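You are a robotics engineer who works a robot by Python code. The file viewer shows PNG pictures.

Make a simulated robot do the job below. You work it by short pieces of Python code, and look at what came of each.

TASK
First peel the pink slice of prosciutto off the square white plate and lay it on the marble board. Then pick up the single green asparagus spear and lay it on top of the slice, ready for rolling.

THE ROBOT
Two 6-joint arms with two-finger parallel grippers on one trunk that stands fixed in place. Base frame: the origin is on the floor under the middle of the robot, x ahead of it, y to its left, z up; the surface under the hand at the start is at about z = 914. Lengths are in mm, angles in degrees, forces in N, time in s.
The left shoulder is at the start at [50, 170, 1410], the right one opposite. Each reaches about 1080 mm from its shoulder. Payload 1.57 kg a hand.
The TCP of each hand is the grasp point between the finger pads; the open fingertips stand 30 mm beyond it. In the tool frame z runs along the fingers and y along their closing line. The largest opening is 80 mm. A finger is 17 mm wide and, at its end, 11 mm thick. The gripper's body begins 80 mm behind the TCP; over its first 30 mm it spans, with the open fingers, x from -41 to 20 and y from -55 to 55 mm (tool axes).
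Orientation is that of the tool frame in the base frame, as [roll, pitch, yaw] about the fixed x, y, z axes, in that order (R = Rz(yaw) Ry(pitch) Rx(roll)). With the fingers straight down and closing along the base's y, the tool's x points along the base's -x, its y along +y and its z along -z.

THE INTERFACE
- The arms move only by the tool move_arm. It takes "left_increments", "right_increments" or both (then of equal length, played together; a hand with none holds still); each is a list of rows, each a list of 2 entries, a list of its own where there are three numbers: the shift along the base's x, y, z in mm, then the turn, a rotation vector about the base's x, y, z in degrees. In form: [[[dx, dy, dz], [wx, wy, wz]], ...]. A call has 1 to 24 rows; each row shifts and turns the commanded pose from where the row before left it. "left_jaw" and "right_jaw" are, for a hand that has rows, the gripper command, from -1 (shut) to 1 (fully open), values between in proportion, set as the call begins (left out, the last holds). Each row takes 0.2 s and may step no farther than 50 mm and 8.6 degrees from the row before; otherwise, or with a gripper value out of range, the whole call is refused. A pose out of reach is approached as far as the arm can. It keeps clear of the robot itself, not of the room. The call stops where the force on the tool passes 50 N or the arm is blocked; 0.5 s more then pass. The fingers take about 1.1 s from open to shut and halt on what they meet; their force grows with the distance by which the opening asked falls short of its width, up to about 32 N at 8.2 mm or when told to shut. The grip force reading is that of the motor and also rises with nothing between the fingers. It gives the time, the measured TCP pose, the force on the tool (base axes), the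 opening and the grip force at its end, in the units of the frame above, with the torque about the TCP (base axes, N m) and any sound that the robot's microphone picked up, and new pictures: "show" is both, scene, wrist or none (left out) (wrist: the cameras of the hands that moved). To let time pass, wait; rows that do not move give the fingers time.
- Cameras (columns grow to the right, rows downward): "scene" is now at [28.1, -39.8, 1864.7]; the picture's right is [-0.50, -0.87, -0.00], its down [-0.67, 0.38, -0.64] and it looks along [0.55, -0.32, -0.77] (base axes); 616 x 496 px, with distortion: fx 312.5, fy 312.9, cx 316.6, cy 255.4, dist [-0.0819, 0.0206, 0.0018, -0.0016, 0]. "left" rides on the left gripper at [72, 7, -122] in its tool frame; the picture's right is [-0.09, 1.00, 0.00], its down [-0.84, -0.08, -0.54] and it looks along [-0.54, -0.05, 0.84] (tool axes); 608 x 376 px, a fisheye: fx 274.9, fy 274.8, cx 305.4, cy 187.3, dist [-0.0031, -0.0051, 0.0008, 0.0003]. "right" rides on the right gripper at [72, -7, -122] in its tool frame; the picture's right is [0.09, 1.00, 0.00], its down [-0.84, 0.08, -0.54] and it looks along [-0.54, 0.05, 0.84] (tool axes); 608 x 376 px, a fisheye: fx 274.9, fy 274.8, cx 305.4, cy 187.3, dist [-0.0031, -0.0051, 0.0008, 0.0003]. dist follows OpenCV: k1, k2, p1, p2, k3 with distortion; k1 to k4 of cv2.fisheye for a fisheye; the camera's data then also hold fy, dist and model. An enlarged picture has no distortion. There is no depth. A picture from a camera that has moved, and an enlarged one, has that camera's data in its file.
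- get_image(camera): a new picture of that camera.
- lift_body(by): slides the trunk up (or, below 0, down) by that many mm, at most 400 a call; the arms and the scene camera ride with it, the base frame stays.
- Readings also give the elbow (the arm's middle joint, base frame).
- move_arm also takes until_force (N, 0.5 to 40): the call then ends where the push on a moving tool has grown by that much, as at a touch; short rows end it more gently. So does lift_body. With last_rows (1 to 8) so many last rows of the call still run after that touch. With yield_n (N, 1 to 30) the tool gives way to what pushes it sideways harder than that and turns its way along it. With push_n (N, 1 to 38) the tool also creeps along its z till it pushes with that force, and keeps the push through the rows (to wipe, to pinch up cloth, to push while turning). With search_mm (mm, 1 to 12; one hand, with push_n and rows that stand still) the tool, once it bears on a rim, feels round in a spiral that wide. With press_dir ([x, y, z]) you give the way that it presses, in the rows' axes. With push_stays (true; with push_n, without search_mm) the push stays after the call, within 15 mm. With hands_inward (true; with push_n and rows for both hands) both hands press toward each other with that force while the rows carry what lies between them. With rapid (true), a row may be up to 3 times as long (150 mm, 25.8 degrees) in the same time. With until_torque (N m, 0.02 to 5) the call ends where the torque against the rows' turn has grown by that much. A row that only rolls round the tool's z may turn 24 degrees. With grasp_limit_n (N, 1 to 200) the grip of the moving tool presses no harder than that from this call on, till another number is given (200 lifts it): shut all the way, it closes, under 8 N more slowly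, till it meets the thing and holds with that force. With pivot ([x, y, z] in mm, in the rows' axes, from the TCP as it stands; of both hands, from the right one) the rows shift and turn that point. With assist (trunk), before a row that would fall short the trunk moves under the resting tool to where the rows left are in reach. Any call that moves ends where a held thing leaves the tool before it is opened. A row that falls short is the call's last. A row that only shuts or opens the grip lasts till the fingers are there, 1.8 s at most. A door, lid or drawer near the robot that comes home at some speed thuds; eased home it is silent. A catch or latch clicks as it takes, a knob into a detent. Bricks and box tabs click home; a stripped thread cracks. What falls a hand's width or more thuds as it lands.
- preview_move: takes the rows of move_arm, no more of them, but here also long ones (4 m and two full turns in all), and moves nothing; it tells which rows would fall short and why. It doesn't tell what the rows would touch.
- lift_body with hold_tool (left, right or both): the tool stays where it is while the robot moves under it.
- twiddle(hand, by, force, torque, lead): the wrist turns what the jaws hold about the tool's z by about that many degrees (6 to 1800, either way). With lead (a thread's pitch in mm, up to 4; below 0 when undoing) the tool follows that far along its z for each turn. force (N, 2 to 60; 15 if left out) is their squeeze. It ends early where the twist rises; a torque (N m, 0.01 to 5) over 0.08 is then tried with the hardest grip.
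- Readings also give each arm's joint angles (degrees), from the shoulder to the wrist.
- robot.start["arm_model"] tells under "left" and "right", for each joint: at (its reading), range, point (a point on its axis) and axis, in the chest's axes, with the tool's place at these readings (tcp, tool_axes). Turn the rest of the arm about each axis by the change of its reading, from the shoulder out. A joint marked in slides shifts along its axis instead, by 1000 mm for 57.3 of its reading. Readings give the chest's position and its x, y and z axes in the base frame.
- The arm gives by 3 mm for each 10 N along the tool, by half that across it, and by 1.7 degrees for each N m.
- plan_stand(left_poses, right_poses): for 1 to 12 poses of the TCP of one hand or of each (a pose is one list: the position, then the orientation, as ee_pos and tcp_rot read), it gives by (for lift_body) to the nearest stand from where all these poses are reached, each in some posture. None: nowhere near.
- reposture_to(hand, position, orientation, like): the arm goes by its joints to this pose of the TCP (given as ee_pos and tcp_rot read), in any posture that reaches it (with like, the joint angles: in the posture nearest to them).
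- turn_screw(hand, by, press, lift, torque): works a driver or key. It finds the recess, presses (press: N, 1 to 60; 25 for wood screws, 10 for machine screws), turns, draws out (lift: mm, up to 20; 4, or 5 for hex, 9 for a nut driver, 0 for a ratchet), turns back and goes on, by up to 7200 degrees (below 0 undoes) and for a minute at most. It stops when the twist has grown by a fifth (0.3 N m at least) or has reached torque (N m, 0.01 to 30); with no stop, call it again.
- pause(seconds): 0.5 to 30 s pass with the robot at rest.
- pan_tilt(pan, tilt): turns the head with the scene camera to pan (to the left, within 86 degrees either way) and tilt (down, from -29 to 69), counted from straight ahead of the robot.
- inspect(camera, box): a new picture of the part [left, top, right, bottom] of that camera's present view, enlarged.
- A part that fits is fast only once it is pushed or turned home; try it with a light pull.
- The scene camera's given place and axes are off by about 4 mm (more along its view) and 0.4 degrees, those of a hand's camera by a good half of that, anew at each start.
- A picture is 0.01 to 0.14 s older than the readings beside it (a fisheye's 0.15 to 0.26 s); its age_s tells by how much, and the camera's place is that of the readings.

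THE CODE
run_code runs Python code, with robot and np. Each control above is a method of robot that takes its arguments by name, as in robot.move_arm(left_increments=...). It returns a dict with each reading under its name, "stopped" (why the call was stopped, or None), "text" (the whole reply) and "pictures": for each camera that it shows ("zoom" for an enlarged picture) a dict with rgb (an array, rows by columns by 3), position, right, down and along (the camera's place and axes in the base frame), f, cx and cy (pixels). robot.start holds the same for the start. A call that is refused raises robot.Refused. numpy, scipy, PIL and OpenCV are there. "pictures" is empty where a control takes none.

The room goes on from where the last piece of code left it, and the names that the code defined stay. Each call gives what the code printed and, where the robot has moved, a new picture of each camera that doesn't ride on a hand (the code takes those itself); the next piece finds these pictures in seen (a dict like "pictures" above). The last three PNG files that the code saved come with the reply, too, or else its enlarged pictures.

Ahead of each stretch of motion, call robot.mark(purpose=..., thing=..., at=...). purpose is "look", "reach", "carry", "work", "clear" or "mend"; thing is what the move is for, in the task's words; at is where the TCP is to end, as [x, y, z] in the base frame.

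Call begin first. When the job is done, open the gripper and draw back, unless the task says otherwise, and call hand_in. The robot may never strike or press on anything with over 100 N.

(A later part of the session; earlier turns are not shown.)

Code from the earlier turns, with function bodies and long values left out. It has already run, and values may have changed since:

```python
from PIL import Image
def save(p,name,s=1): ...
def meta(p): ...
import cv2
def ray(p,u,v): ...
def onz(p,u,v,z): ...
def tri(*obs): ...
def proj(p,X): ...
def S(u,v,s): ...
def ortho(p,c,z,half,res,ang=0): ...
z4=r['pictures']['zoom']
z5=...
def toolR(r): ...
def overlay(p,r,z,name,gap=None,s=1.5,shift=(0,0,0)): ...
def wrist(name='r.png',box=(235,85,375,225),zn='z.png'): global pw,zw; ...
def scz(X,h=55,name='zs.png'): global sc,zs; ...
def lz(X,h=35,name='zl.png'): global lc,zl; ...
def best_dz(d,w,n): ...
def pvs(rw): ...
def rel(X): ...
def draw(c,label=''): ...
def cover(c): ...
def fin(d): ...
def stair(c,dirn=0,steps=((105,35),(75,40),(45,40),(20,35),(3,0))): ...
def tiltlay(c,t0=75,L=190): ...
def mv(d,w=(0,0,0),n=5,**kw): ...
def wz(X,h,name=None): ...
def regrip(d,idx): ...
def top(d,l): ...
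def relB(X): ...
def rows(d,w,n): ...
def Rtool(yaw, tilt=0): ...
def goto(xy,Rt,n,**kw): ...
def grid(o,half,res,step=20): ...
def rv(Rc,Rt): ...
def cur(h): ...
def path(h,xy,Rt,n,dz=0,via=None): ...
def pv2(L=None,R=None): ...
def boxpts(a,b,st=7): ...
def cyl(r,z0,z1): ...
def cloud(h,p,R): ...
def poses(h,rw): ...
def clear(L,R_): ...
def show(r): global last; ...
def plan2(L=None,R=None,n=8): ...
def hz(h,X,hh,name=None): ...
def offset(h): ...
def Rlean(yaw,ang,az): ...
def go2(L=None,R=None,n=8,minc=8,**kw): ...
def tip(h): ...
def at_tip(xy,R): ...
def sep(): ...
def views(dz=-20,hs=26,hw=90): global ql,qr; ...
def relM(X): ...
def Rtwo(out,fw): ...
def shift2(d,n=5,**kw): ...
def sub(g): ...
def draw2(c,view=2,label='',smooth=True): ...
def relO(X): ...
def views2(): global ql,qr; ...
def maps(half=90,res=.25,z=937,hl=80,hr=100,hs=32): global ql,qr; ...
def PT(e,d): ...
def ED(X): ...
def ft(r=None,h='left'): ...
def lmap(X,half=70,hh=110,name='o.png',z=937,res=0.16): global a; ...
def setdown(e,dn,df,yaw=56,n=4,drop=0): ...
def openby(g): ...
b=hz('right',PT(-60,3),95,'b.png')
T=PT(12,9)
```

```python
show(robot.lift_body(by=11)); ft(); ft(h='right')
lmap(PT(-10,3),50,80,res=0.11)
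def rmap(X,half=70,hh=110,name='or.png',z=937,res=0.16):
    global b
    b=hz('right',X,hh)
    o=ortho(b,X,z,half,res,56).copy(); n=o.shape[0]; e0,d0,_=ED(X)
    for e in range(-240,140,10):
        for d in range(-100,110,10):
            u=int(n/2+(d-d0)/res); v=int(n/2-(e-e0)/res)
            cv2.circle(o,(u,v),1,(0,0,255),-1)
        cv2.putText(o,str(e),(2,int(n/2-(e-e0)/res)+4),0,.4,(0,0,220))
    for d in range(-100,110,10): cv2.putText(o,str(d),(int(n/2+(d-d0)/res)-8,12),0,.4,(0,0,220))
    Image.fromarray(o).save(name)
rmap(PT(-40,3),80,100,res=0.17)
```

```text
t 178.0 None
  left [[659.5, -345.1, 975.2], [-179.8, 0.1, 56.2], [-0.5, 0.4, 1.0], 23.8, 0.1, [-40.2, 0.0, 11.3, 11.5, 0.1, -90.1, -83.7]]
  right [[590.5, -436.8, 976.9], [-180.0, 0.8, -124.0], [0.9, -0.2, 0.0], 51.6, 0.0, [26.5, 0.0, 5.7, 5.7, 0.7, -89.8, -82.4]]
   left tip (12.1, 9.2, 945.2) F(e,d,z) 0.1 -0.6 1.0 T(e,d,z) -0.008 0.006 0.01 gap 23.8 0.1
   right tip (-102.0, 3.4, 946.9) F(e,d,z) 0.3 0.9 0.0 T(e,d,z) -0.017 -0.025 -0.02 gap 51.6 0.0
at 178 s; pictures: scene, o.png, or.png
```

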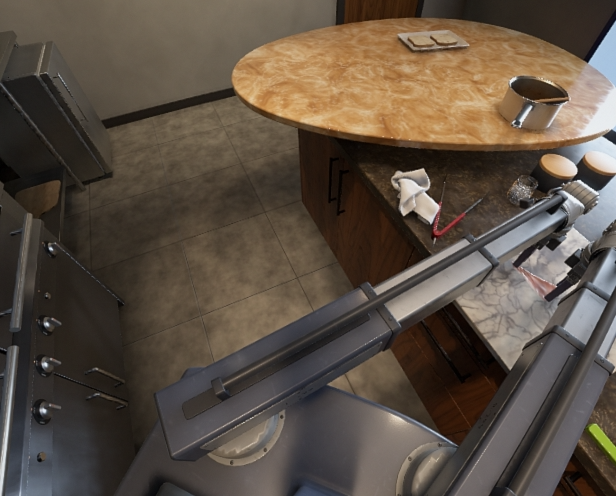

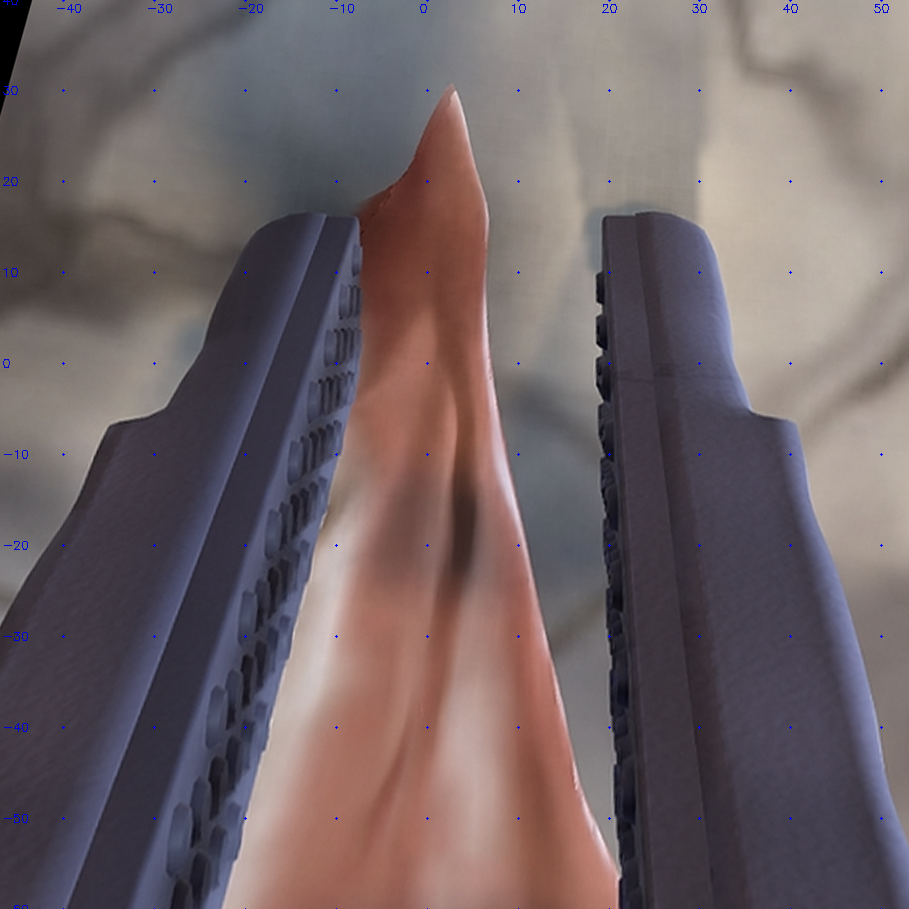

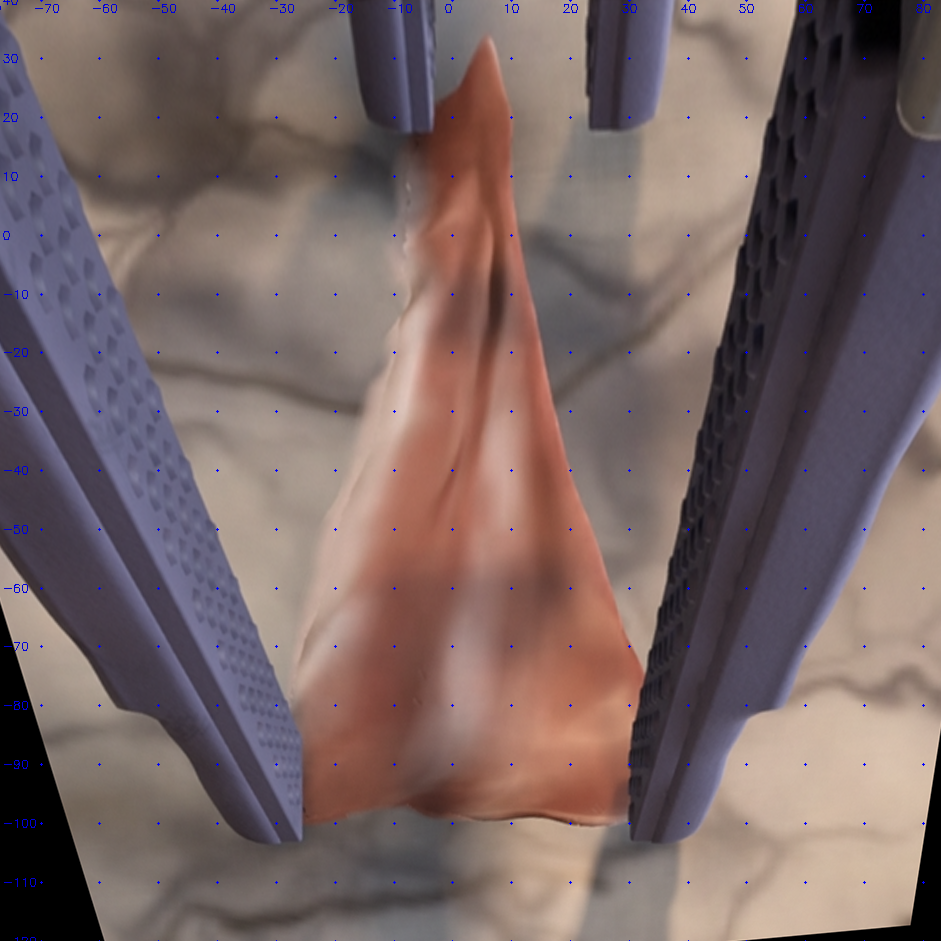

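```python
T=PT(11,0.7)
robot.mark(purpose='mend',thing='pink slice of prosciutto',at=[float(T[0]),float(T[1]),965.5])
go2(L=(T[:2],Rtool(56)),n=5,left_jaw=9/40-1)
show(robot.pause(seconds=1.5))
show(robot.lift_body(by=-13,until_force=12)); ft(); ft(h='right')
a1=hz('left',PT(5,0),40,'a1.png'); b2=hz('right',PT(5,0),30,'b2.png')
```

```text
ok clear [25, 24, 23, 22, 22]
t 180.1 None
  left [[652.1, -341.4, 977.2], [-179.9, 0.2, 56.2], [-0.4, 0.7, -0.2], 8.2, 0.1, [-40.3, 0.0, 11.1, 11.2, 0.2, -90.0, -83.6]]
  right [[590.8, -437.1, 976.6], [-180.0, 0.8, -124.0], [-0.9, 0.2, -0.1], 51.6, 0.1, [26.5, 0.0, 5.7, 5.7, 0.7, -89.8, -82.4]]
t 181.6 None
  left [[652.1, -341.5, 977.2], [-179.9, 0.2, 56.2], [0.0, -0.3, 0.4], 8.2, 0.0, [-40.3, 0.0, 11.1, 11.2, 0.2, -90.0, -83.6]]
  right [[590.8, -437.1, 976.5], [-180.0, 0.8, -124.0], [0.3, 0.1, -0.3], 51.6, 0.1, [26.5, 0.0, 5.7, 5.7, 0.7, -89.8, -82.4]]
t 183.1 the force on the tool changed by as much as was asked; the commanded pose is now the measured one
  left [[651.8, -341.2, 965.3], [180.0, 0.2, 56.2], [0.0, 0.4, 3.0], 8.2, 0.0, [-40.3, 0.0, 11.1, 11.2, 0.2, -90.0, -83.6]]
  right [[588.6, -436.3, 966.3], [-179.9, 0.9, -124.0], [1.1, -1.5, 7.3], 51.4, 0.0, [26.5, 0.0, 5.7, 5.7, 0.7, -89.8, -82.4]]
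   left tip (11.0, 0.7, 935.3) F(e,d,z) 0.3 -0.2 3.0 T(e,d,z) -0.022 0.003 -0.01 gap 8.2 0.0
   right tip (-102.6, 1.6, 936.3) F(e,d,z) -0.6 1.8 7.3 T(e,d,z) -0.011 0.019 -0.01 gap 51.4 0.0
at 183 s; pictures: scene, a1.png, b2.png
```

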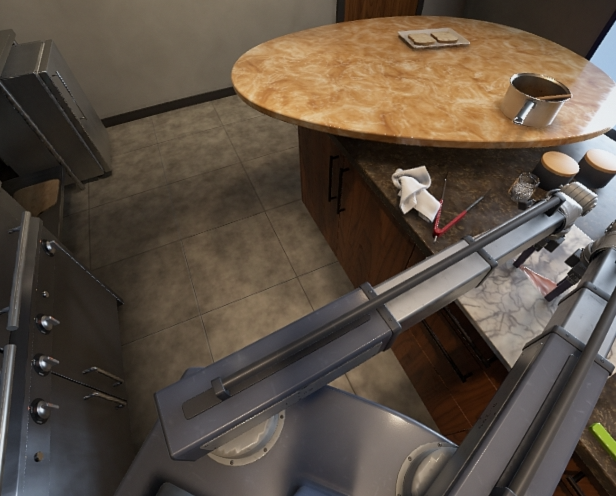

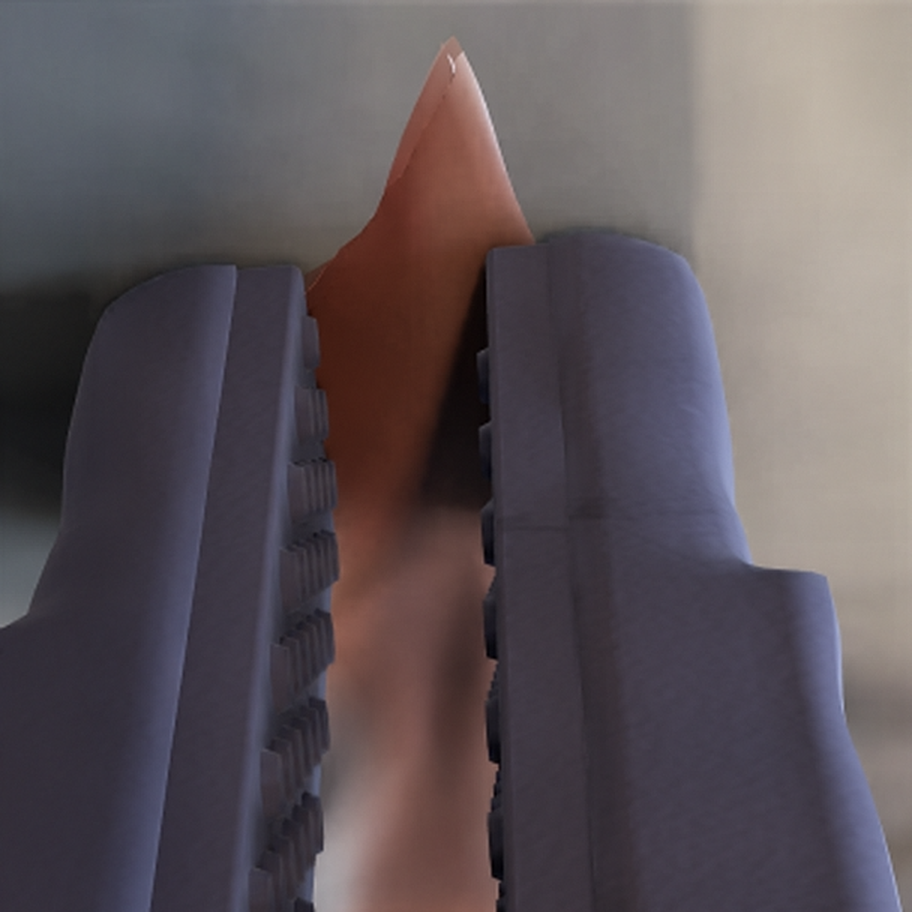

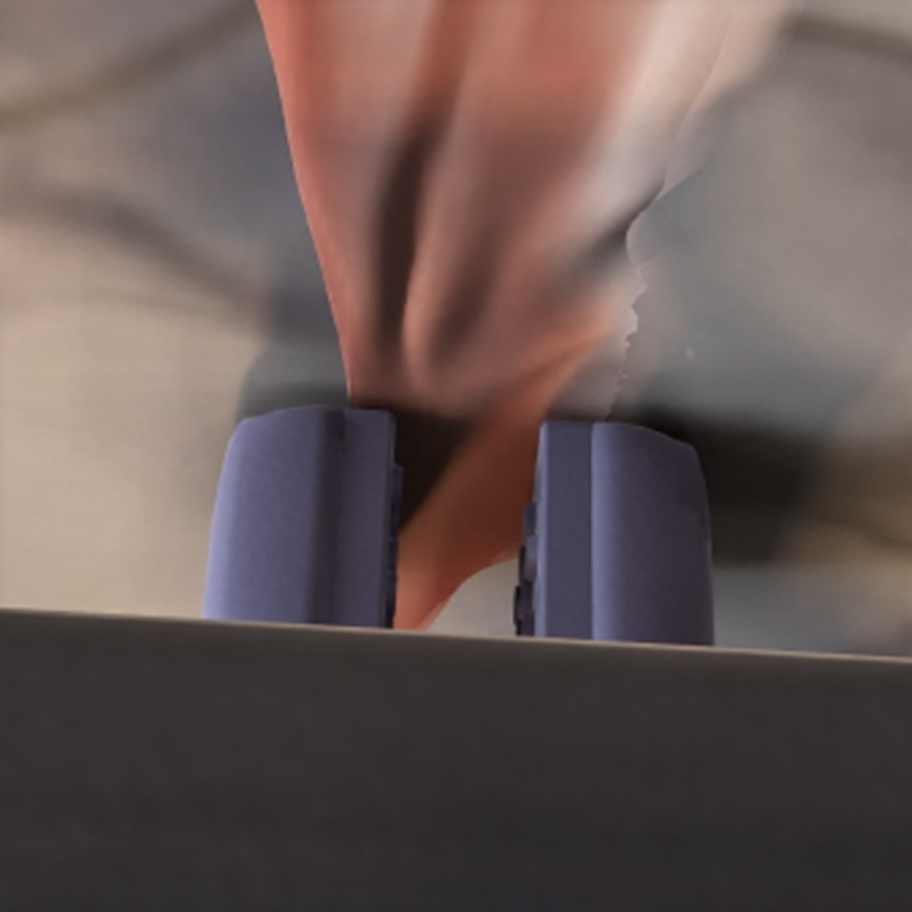

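```python
show(robot.lift_body(by=-1.0)); ft(); ft(h='right')
openby(24)
a1=hz('left',PT(5,0),55,'a1.png'); b2=hz('right',PT(-5,0),40,'b2.png')
```

```text
t 183.6 None
  left [[651.7, -341.2, 965.2], [180.0, 0.2, 56.2], [1.2, 0.1, 5.7], 8.2, 0.1, [-40.3, 0.0, 11.1, 11.2, 0.1, -90.0, -83.5]]
  right [[588.6, -436.2, 966.2], [-179.8, 0.9, -124.0], [2.5, -2.6, 14.2], 51.4, 0.0, [26.5, 0.0, 5.8, 5.8, 0.7, -89.8, -82.4]]
   left tip (10.9, 0.6, 935.2) F(e,d,z) 0.8 0.9 5.7 T(e,d,z) -0.011 0.056 0.01 gap 8.2 0.1
   right tip (-102.5, 1.5, 936.2) F(e,d,z) -0.8 3.5 14.2 T(e,d,z) 0.039 -0.014 -0.02 gap 51.4 0.0
t 185.0 None
  left [[652.0, -341.3, 965.2], [180.0, 0.2, 56.2], [0.5, -0.5, 6.2], 24.0, 0.0, [-40.3, 0.0, 11.1, 11.2, 0.1, -90.0, -83.6]]
  right [[588.6, -436.3, 966.1], [-179.9, 0.9, -124.0], [2.1, -2.1, 18.9], 51.6, 0.1, [26.5, 0.0, 5.8, 5.8, 0.7, -89.8, -82.4]]
   left tip (11.0, 0.9, 935.2) F(e,d,z) -0.1 0.7 6.2 T(e,d,z) 0.03 -0.045 -0.01 gap 24.0 0.0
at 185 s; pictures: scene, a1.png, b2.png
```

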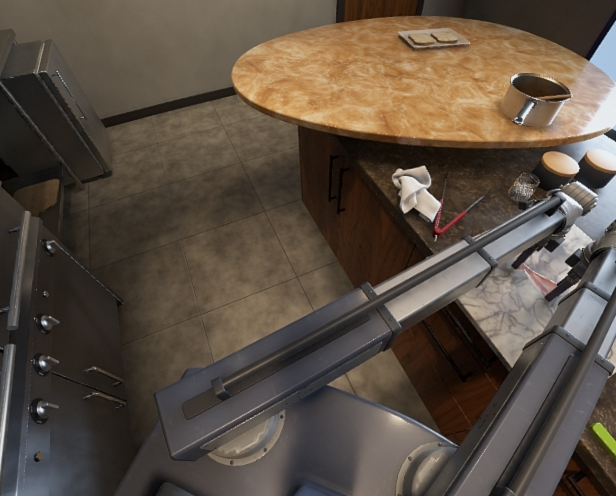

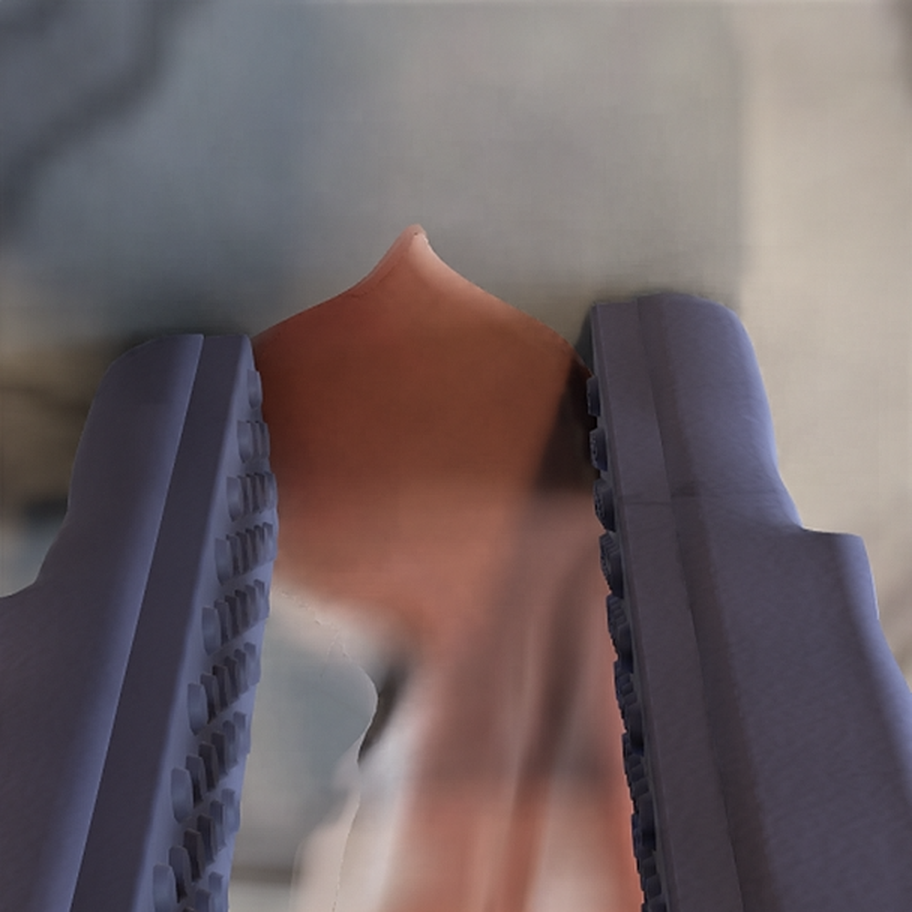

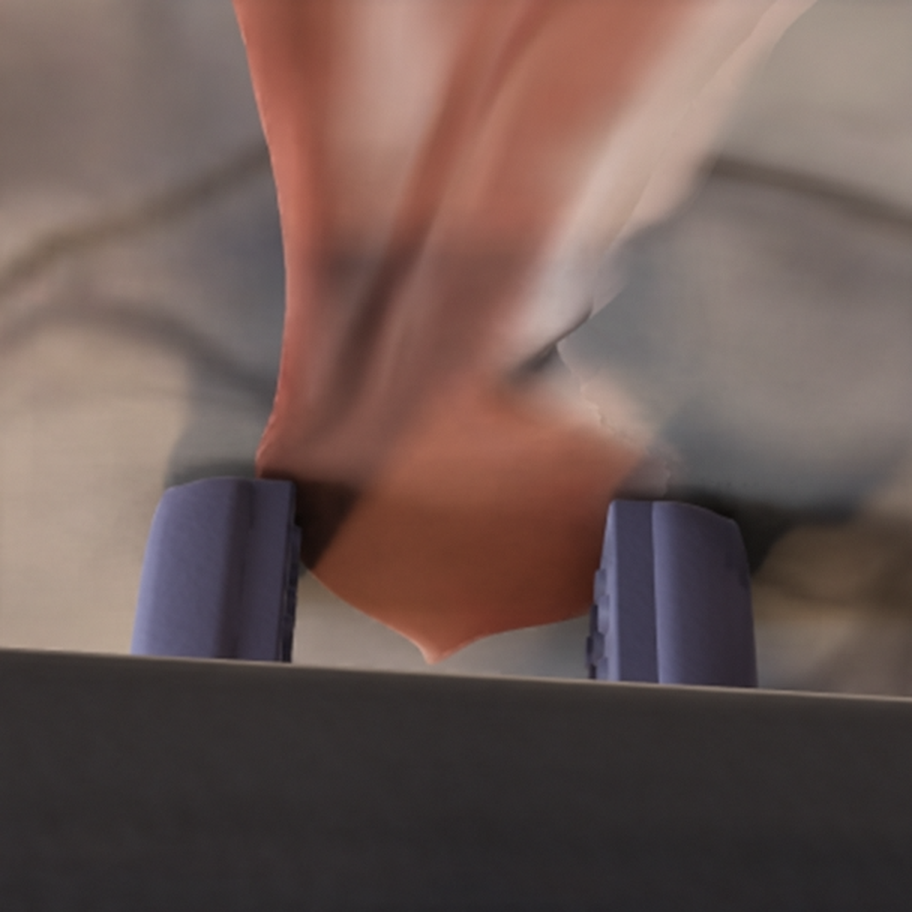

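```python
cc=np.array([300,-790,921.])
o=[grid(ortho(p_,cc,921,110,0.3,-45),110,0.3,20) for p_ in (z4,z5)]
Image.fromarray(np.hstack(o)).save('f1.png')
rmap(PT(-40,3),110,110,res=0.3)
```

```text
at 185 s; pictures: f1.png, or.png
```

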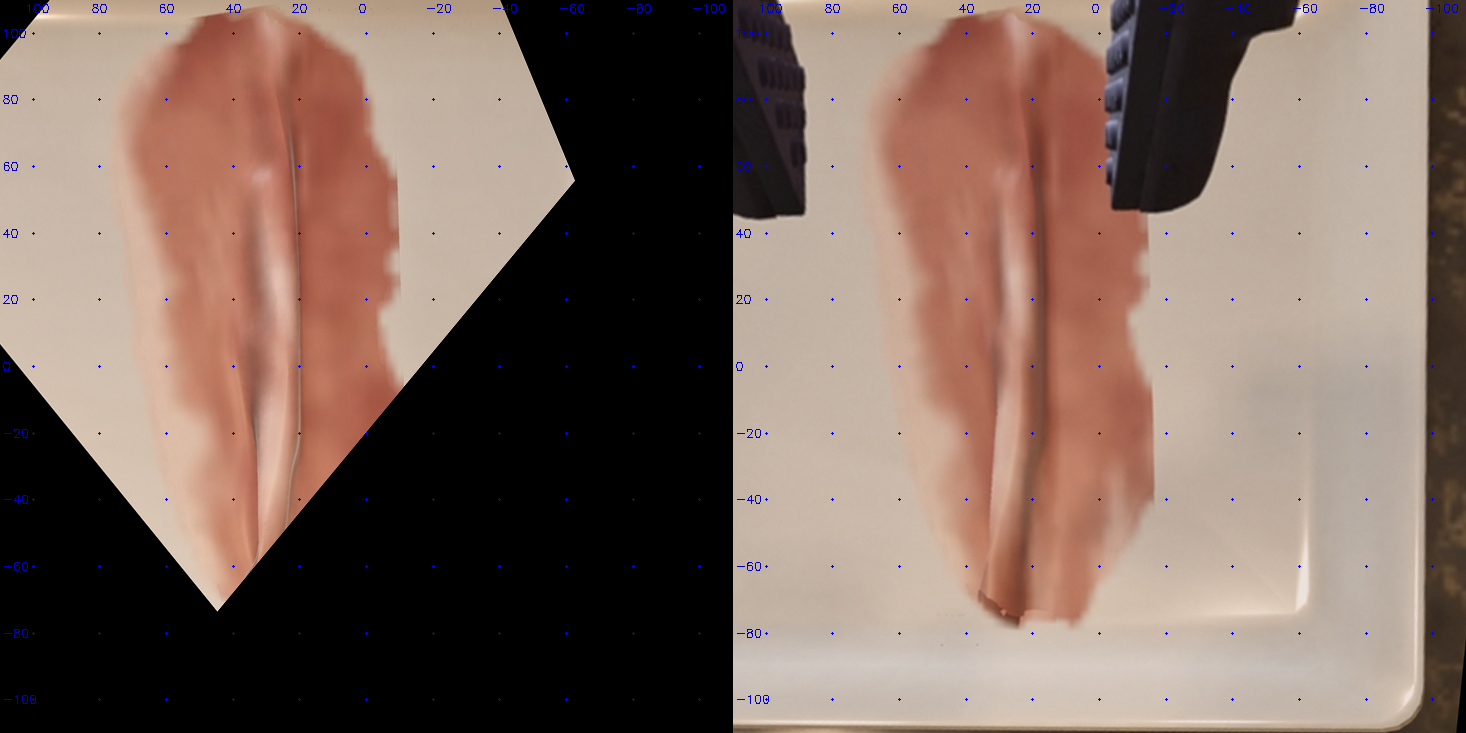

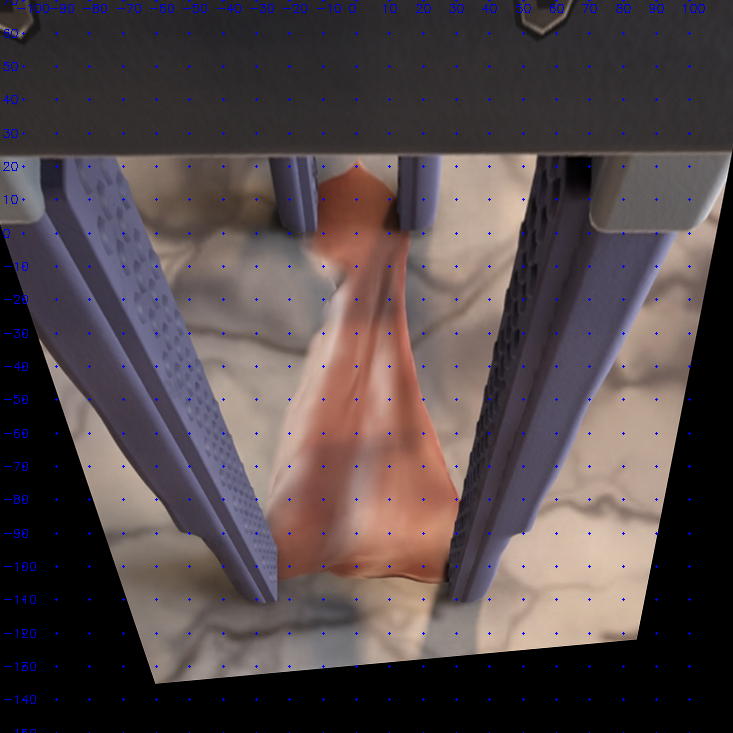

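```python
T=PT(30,-5)
robot.mark(purpose='mend',thing='pink slice of prosciutto',at=[float(T[0]),float(T[1]),965.2])
go2(L=(T[:2],Rtool(48)),n=6,left_jaw=42/40-1); ft(); ft(h='right')
lmap(PT(-35,0),90,130,res=0.2); rmap(PT(-40,0),90,110,res=0.2)
```

```text
ok clear [25, 28, 34, 39, 42, 43]
t 186.6 None
  left [[657.6, -323.1, 965.5], [-179.9, 0.1, 48.2], [-0.4, -1.1, 3.7], 41.9, 0.1, [-38.9, 0.0, 10.9, 11.0, 0.1, -90.1, -93.0]]
  right [[588.6, -436.3, 966.1], [-179.9, 0.9, -124.0], [3.0, -2.1, 21.8], 51.6, 0.0, [26.5, 0.0, 5.8, 5.8, 0.8, -89.8, -82.4]]
   left tip (29.3, -4.7, 935.5) F(e,d,z) -1.1 0.3 3.7 T(e,d,z) 0.064 0.005 0.04 gap 41.9 0.1
   right tip (-102.6, 1.6, 936.1) F(e,d,z) -0.1 3.7 21.8 T(e,d,z) 0.019 0.011 0.01 gap 51.6 0.0
at 187 s; pictures: scene, o.png, or.png
```

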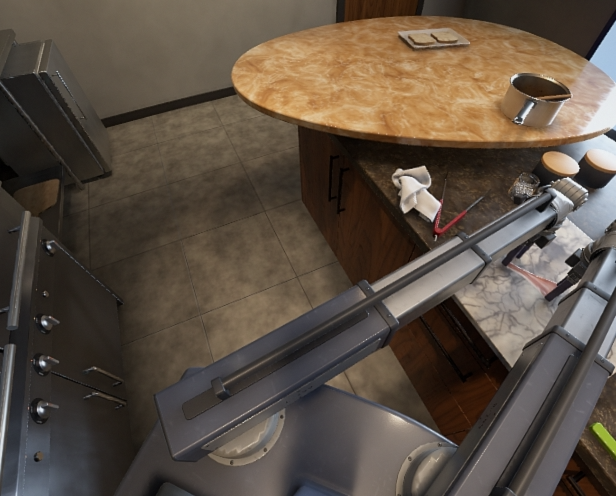

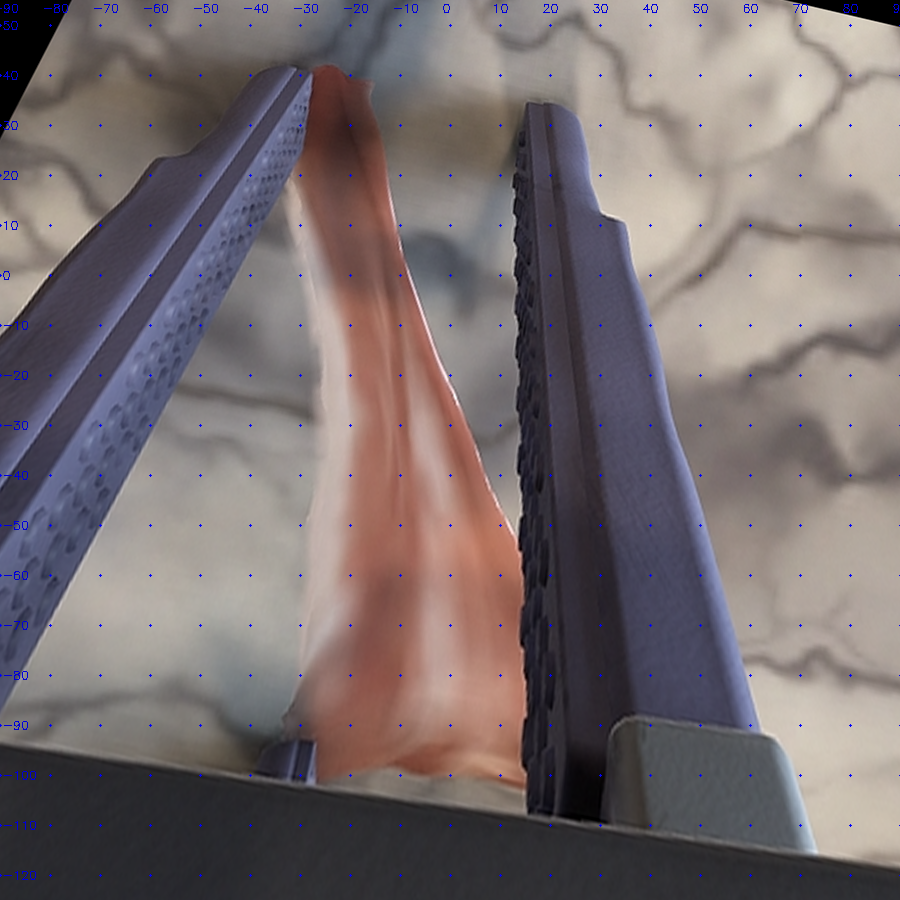

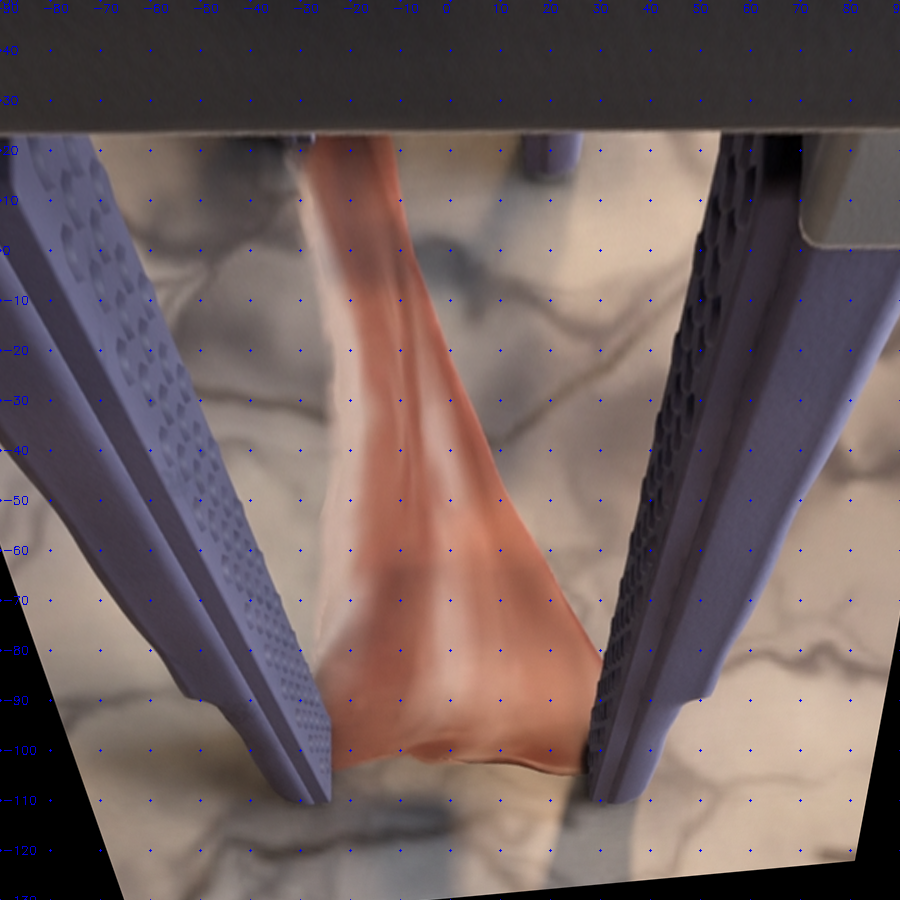

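```python
TL=PT(30,-20.5); TR=PT(-72,-1.5)
robot.mark(purpose='mend',thing='pink slice of prosciutto',at=[float(TL[0]),float(TL[1]),965.3])
show(robot.lift_body(by=12)); ft(); ft(h='right')
lmap(PT(-20,-5),75,110,res=0.16); rmap(PT(-40,0),80,110,res=0.17)
```

```text
t 187.4 None
  left [[658.1, -323.4, 977.7], [-180.0, 0.0, 47.8], [0.1, 0.8, 0.5], 42.0, 0.1, [-39.0, 0.0, 10.9, 11.0, 0.0, -90.0, -93.1]]
  right [[589.5, -436.5, 976.4], [180.0, 0.7, -124.0], [0.1, -0.3, -0.3], 51.4, 0.0, [26.5, 0.0, 5.7, 5.7, 0.7, -89.8, -82.4]]
   left tip (29.4, -4.0, 947.7) F(e,d,z) 0.7 -0.4 0.5 T(e,d,z) -0.006 -0.008 0.01 gap 42.0 0.1
   right tip (-102.4, 2.4, 946.4) F(e,d,z) -0.2 0.3 -0.3 T(e,d,z) 0.017 -0.011 0.0 gap 51.4 0.0
at 187 s; pictures: scene, o.png, or.png
```

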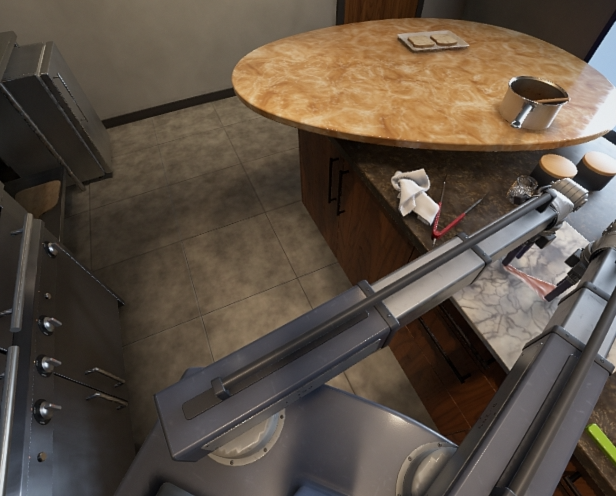

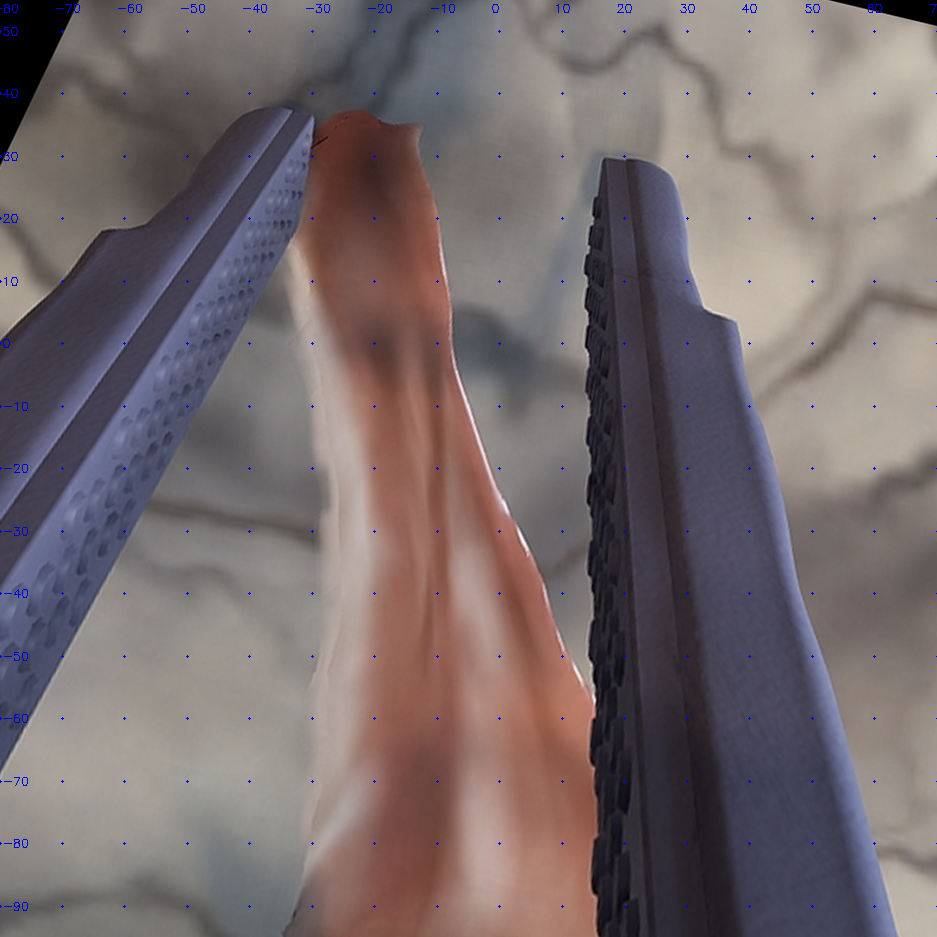

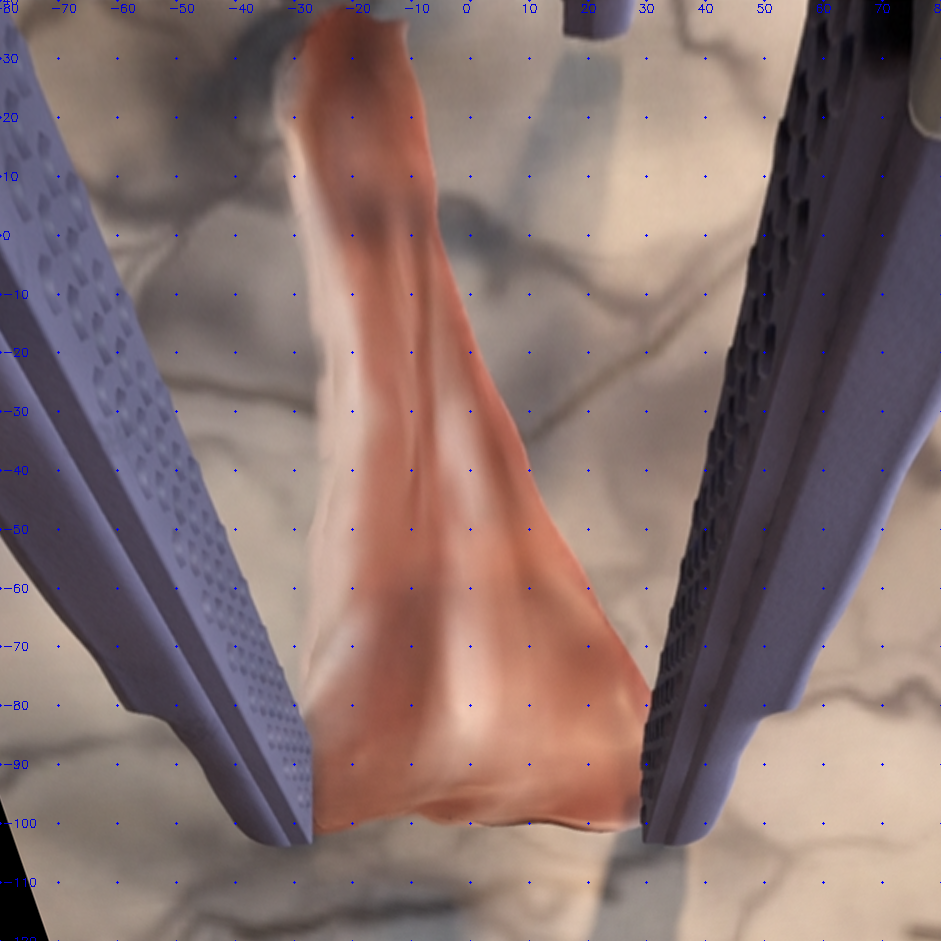

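```python
T=PT(15,-18.8)
robot.mark(purpose='mend',thing='pink slice of prosciutto',at=[float(T[0]),float(T[1]),965.3])
go2(L=(T[:2],Rtool(58)),n=8,left_jaw=13/40-1)
show(robot.lift_body(by=-14,until_force=12)); ft(); ft(h='right')
a1=hz('left',PT(10,-20),45,'a1.png'); b2=hz('right',PT(5,-20),35,'b2.png')
```

```text
ok clear [41, 40, 38, 35, 33, 31, 29, 29]
t 189.4 None
  left [[638.1, -325.3, 978.0], [179.9, 0.0, 58.1], [-0.1, 0.3, 0.8], 14.8, 0.0, [-40.1, 0.0, 10.5, 10.6, 0.0, -89.9, -81.8]]
  right [[589.8, -436.7, 976.1], [180.0, 0.7, -124.0], [0.4, 0.4, -0.3], 51.4, 0.0, [26.5, 0.0, 5.7, 5.7, 0.7, -89.8, -82.4]]
t 191.0 the force on the tool changed by as much as was asked; the commanded pose is now the measured one
  left [[636.6, -325.7, 965.9], [179.9, -0.1, 58.1], [0.0, 0.8, 2.9], 11.7, 0.1, [-40.2, 0.0, 10.5, 10.6, -0.1, -90.0, -81.7]]
  right [[590.0, -437.0, 965.4], [-180.0, 0.8, -124.1], [0.1, -1.0, 8.1], 51.7, 0.1, [26.5, 0.0, 5.8, 5.8, 0.7, -89.8, -82.4]]
   left tip (15.5, -20.5, 935.9) F(e,d,z) 0.7 -0.4 2.9 T(e,d,z) -0.014 -0.003 -0.02 gap 11.7 0.1
   right tip (-102.5, 3.1, 935.4) F(e,d,z) -0.8 0.6 8.1 T(e,d,z) 0.003 0.022 0.02 gap 51.7 0.1
at 191 s; pictures: scene, a1.png, b2.png
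```

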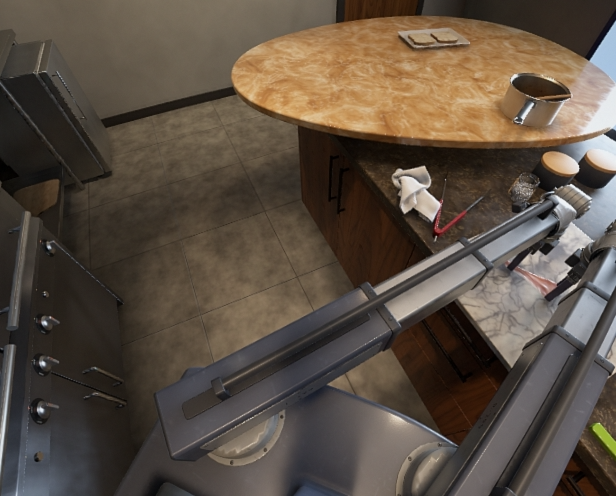

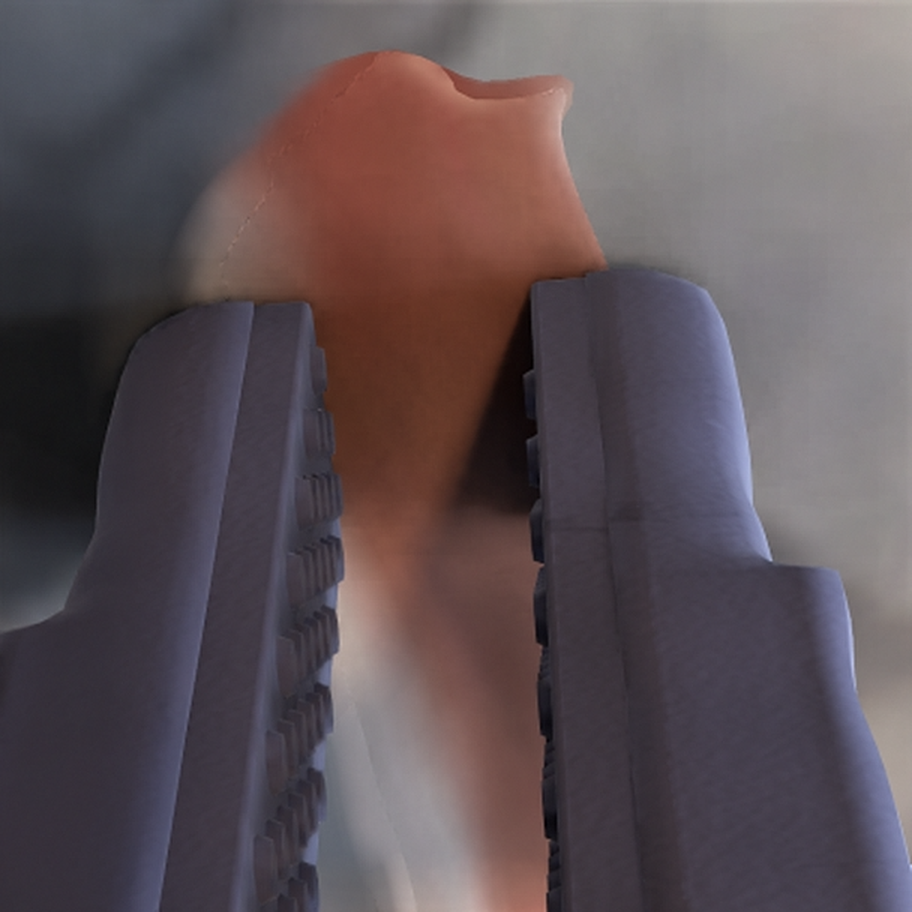

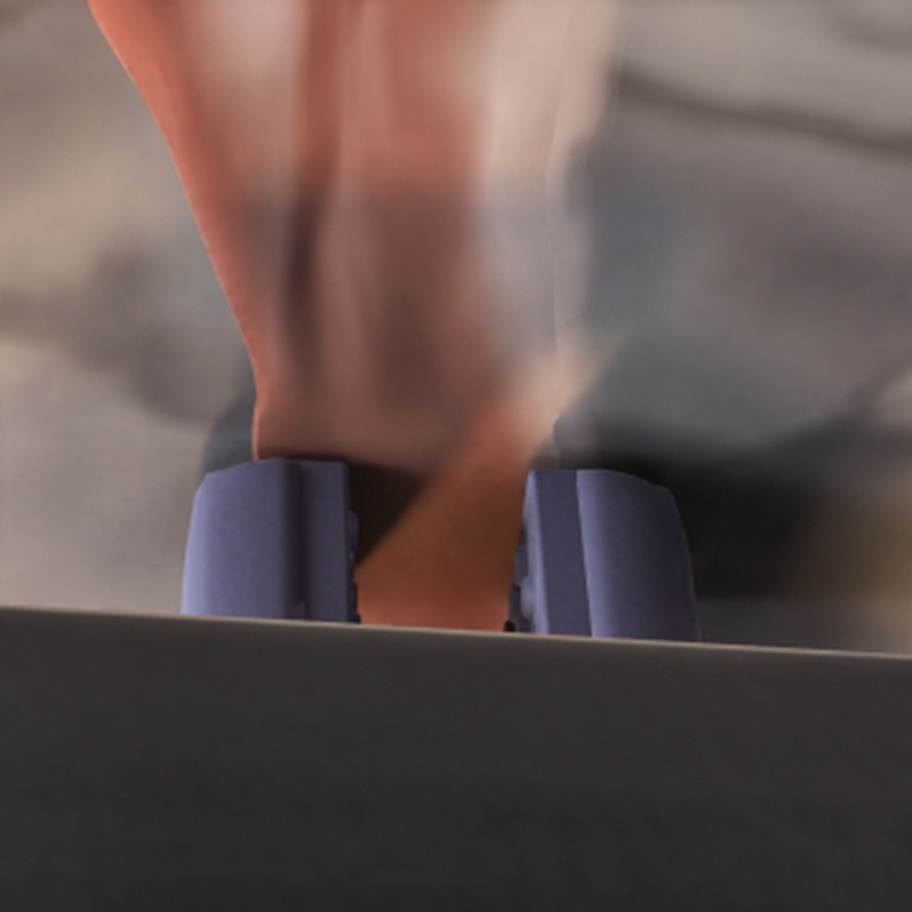

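```python
show(robot.lift_body(by=-1.2)); ft(); ft(h='right')
T=PT(13,-8)
robot.mark(purpose='mend',thing='pink slice of prosciutto',at=[float(T[0]),float(T[1]),965.3])
go2(L=(T[:2],Rtool(56)),n=5,left_jaw=32/40-1); ft(); ft(h='right')
a1=hz('left',PT(5,-8),65,'a1.png'); rmap(PT(-40,0),80,110,res=0.17)
```

```text
t 191.7 None
  left [[636.2, -325.4, 965.8], [179.8, -0.1, 58.1], [0.9, -1.1, 8.2], 11.7, 0.6, [-40.2, 0.0, 10.5, 10.6, -0.1, -89.9, -81.7]]
  right [[589.9, -437.0, 965.4], [-180.0, 0.8, -124.1], [1.8, -1.1, 14.1], 51.7, 0.1, [26.5, 0.0, 5.8, 5.8, 0.7, -89.8, -82.4]]
   left tip (15.5, -20.9, 935.8) F(e,d,z) -0.4 1.4 8.2 T(e,d,z) -0.075 0.05 -0.01 gap 11.7 0.6
   right tip (-102.5, 3.0, 935.4) F(e,d,z) 0.1 2.1 14.1 T(e,d,z) 0.028 0.005 0.01 gap 51.7 0.1
ok clear [29, 29, 27, 26, 26]
t 192.9 None
  left [[645.7, -335.6, 965.3], [-179.9, 0.1, 56.2], [-1.3, 0.4, 5.5], 31.4, 0.0, [-40.2, 0.0, 10.9, 11.0, 0.1, -90.2, -83.6]]
  right [[590.0, -437.0, 965.3], [-180.0, 0.8, -124.1], [2.2, -2.0, 19.2], 51.7, 0.0, [26.5, 0.0, 5.8, 5.8, 0.7, -89.8, -82.4]]
   left tip (12.3, -7.5, 935.3) F(e,d,z) -0.4 -1.3 5.5 T(e,d,z) 0.019 -0.025 -0.01 gap 31.4 0.0
   right tip (-102.5, 3.1, 935.3) F(e,d,z) -0.4 2.9 19.2 T(e,d,z) 0.053 0.061 -0.03 gap 51.7 0.0
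at 193 s; pictures: scene, a1.png, or.png
```

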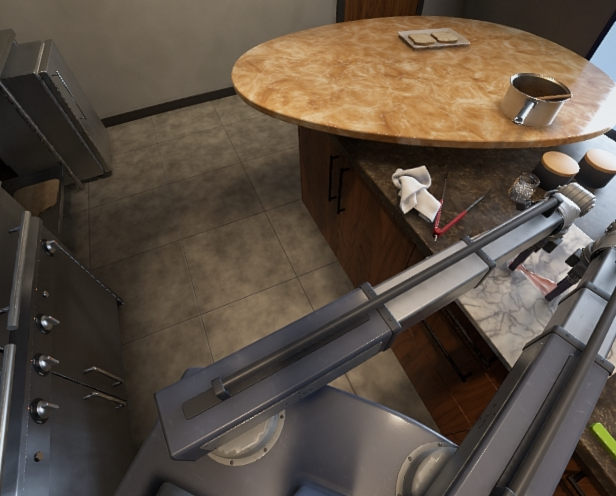

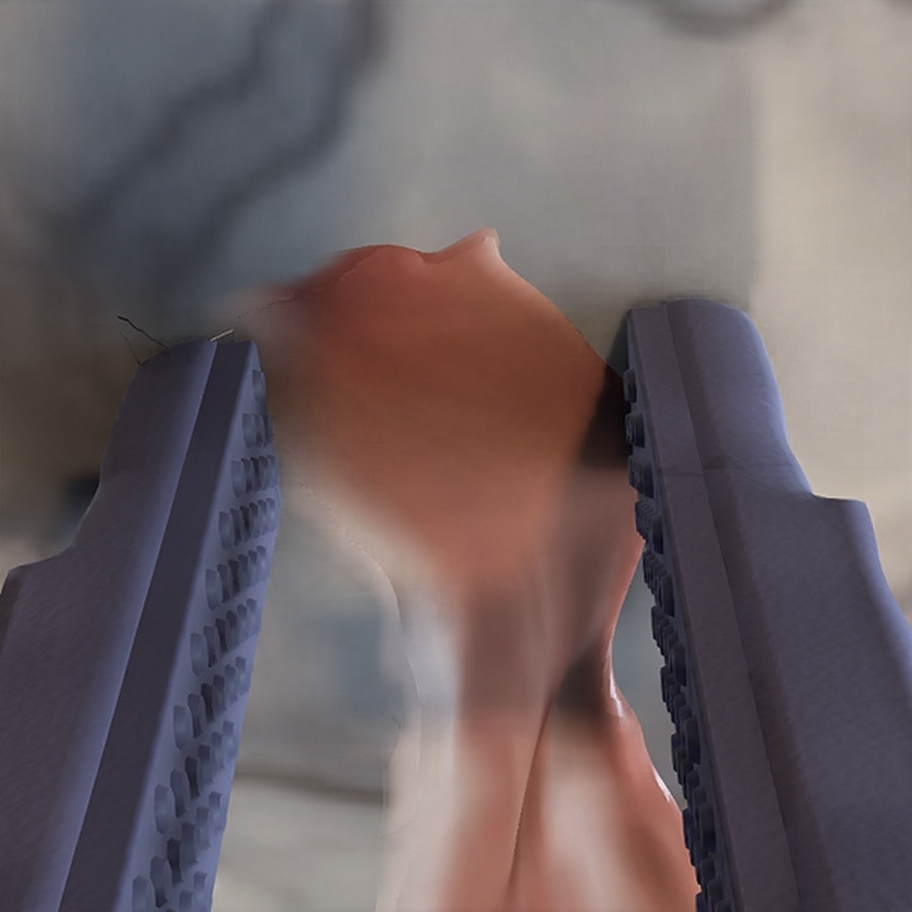

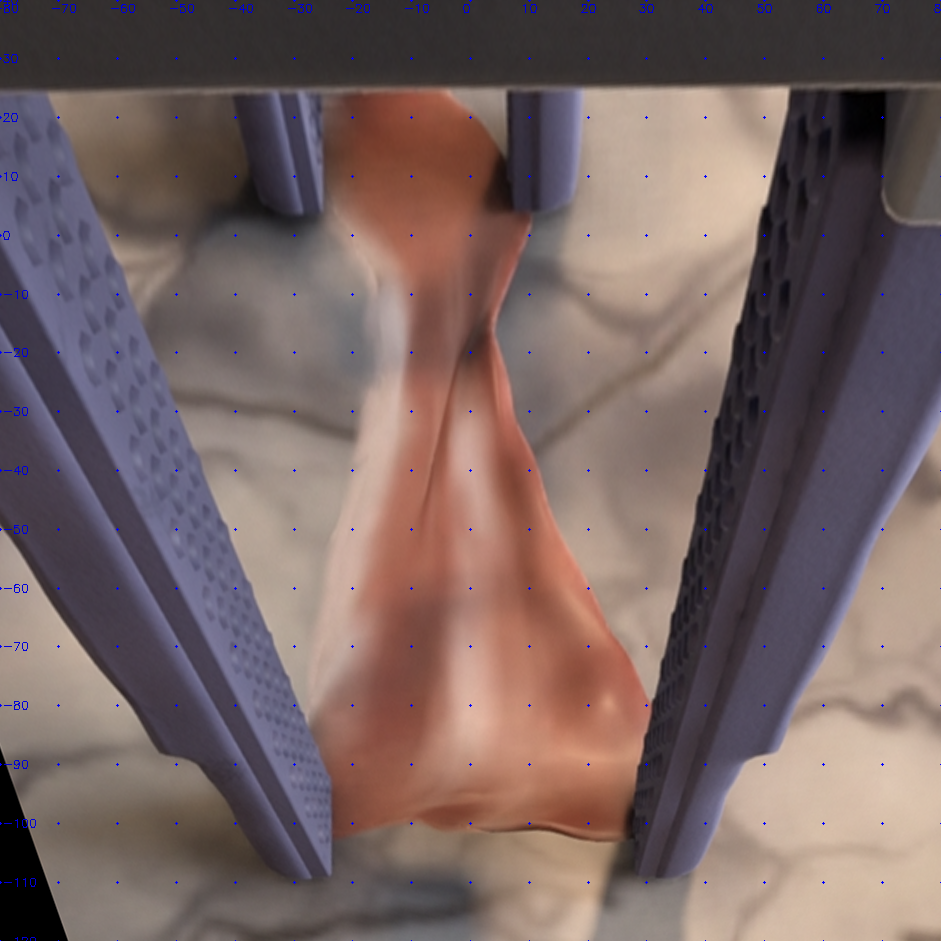

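```python
T=PT(10,-3)
go2(L=(T[:2],Rtool(56)),n=4,left_jaw=44/40-1); ft(); ft(h='right')
a1=hz('left',PT(5,-5),75,'a1.png')
show(robot.lift_body(by=13))
lmap(PT(-25,0),80,120,res=0.17); rmap(PT(-40,0),80,110,res=0.17)
```

```text
ok clear [25, 24, 23, 22]
t 199.4 None
  left [[648.6, -340.5, 965.8], [-180.0, 0.1, 56.2], [-0.7, 0.3, 3.4], 44.4, 0.1, [-40.3, 0.0, 11.0, 11.2, 0.1, -90.0, -83.5]]
  right [[590.0, -437.0, 965.3], [-180.0, 0.8, -124.1], [2.4, -2.4, 20.9], 51.7, 0.0, [26.5, 0.0, 5.8, 5.8, 0.7, -89.8, -82.4]]
   left tip (9.8, -2.3, 935.8) F(e,d,z) -0.1 -0.7 3.4 T(e,d,z) -0.052 0.047 0.01 gap 44.4 0.1
   right tip (-102.5, 3.1, 935.3) F(e,d,z) -0.6 3.3 20.9 T(e,d,z) 0.045 0.03 -0.02 gap 51.7 0.0
t 200.4 None
  left [[650.8, -341.1, 977.0], [-179.8, 0.0, 55.7], [0.3, 0.2, 0.3], 44.3, 0.2, [-40.4, 0.0, 11.0, 11.2, 0.0, -90.2, -83.9]]
  right [[590.8, -436.0, 975.8], [-179.9, 0.7, -124.0], [0.7, -0.9, -0.1], 51.5, 0.1, [26.4, 0.0, 5.8, 5.7, 0.7, -89.8, -82.4]]
at 200 s; pictures: scene, a1.png, o.png, or.png
```

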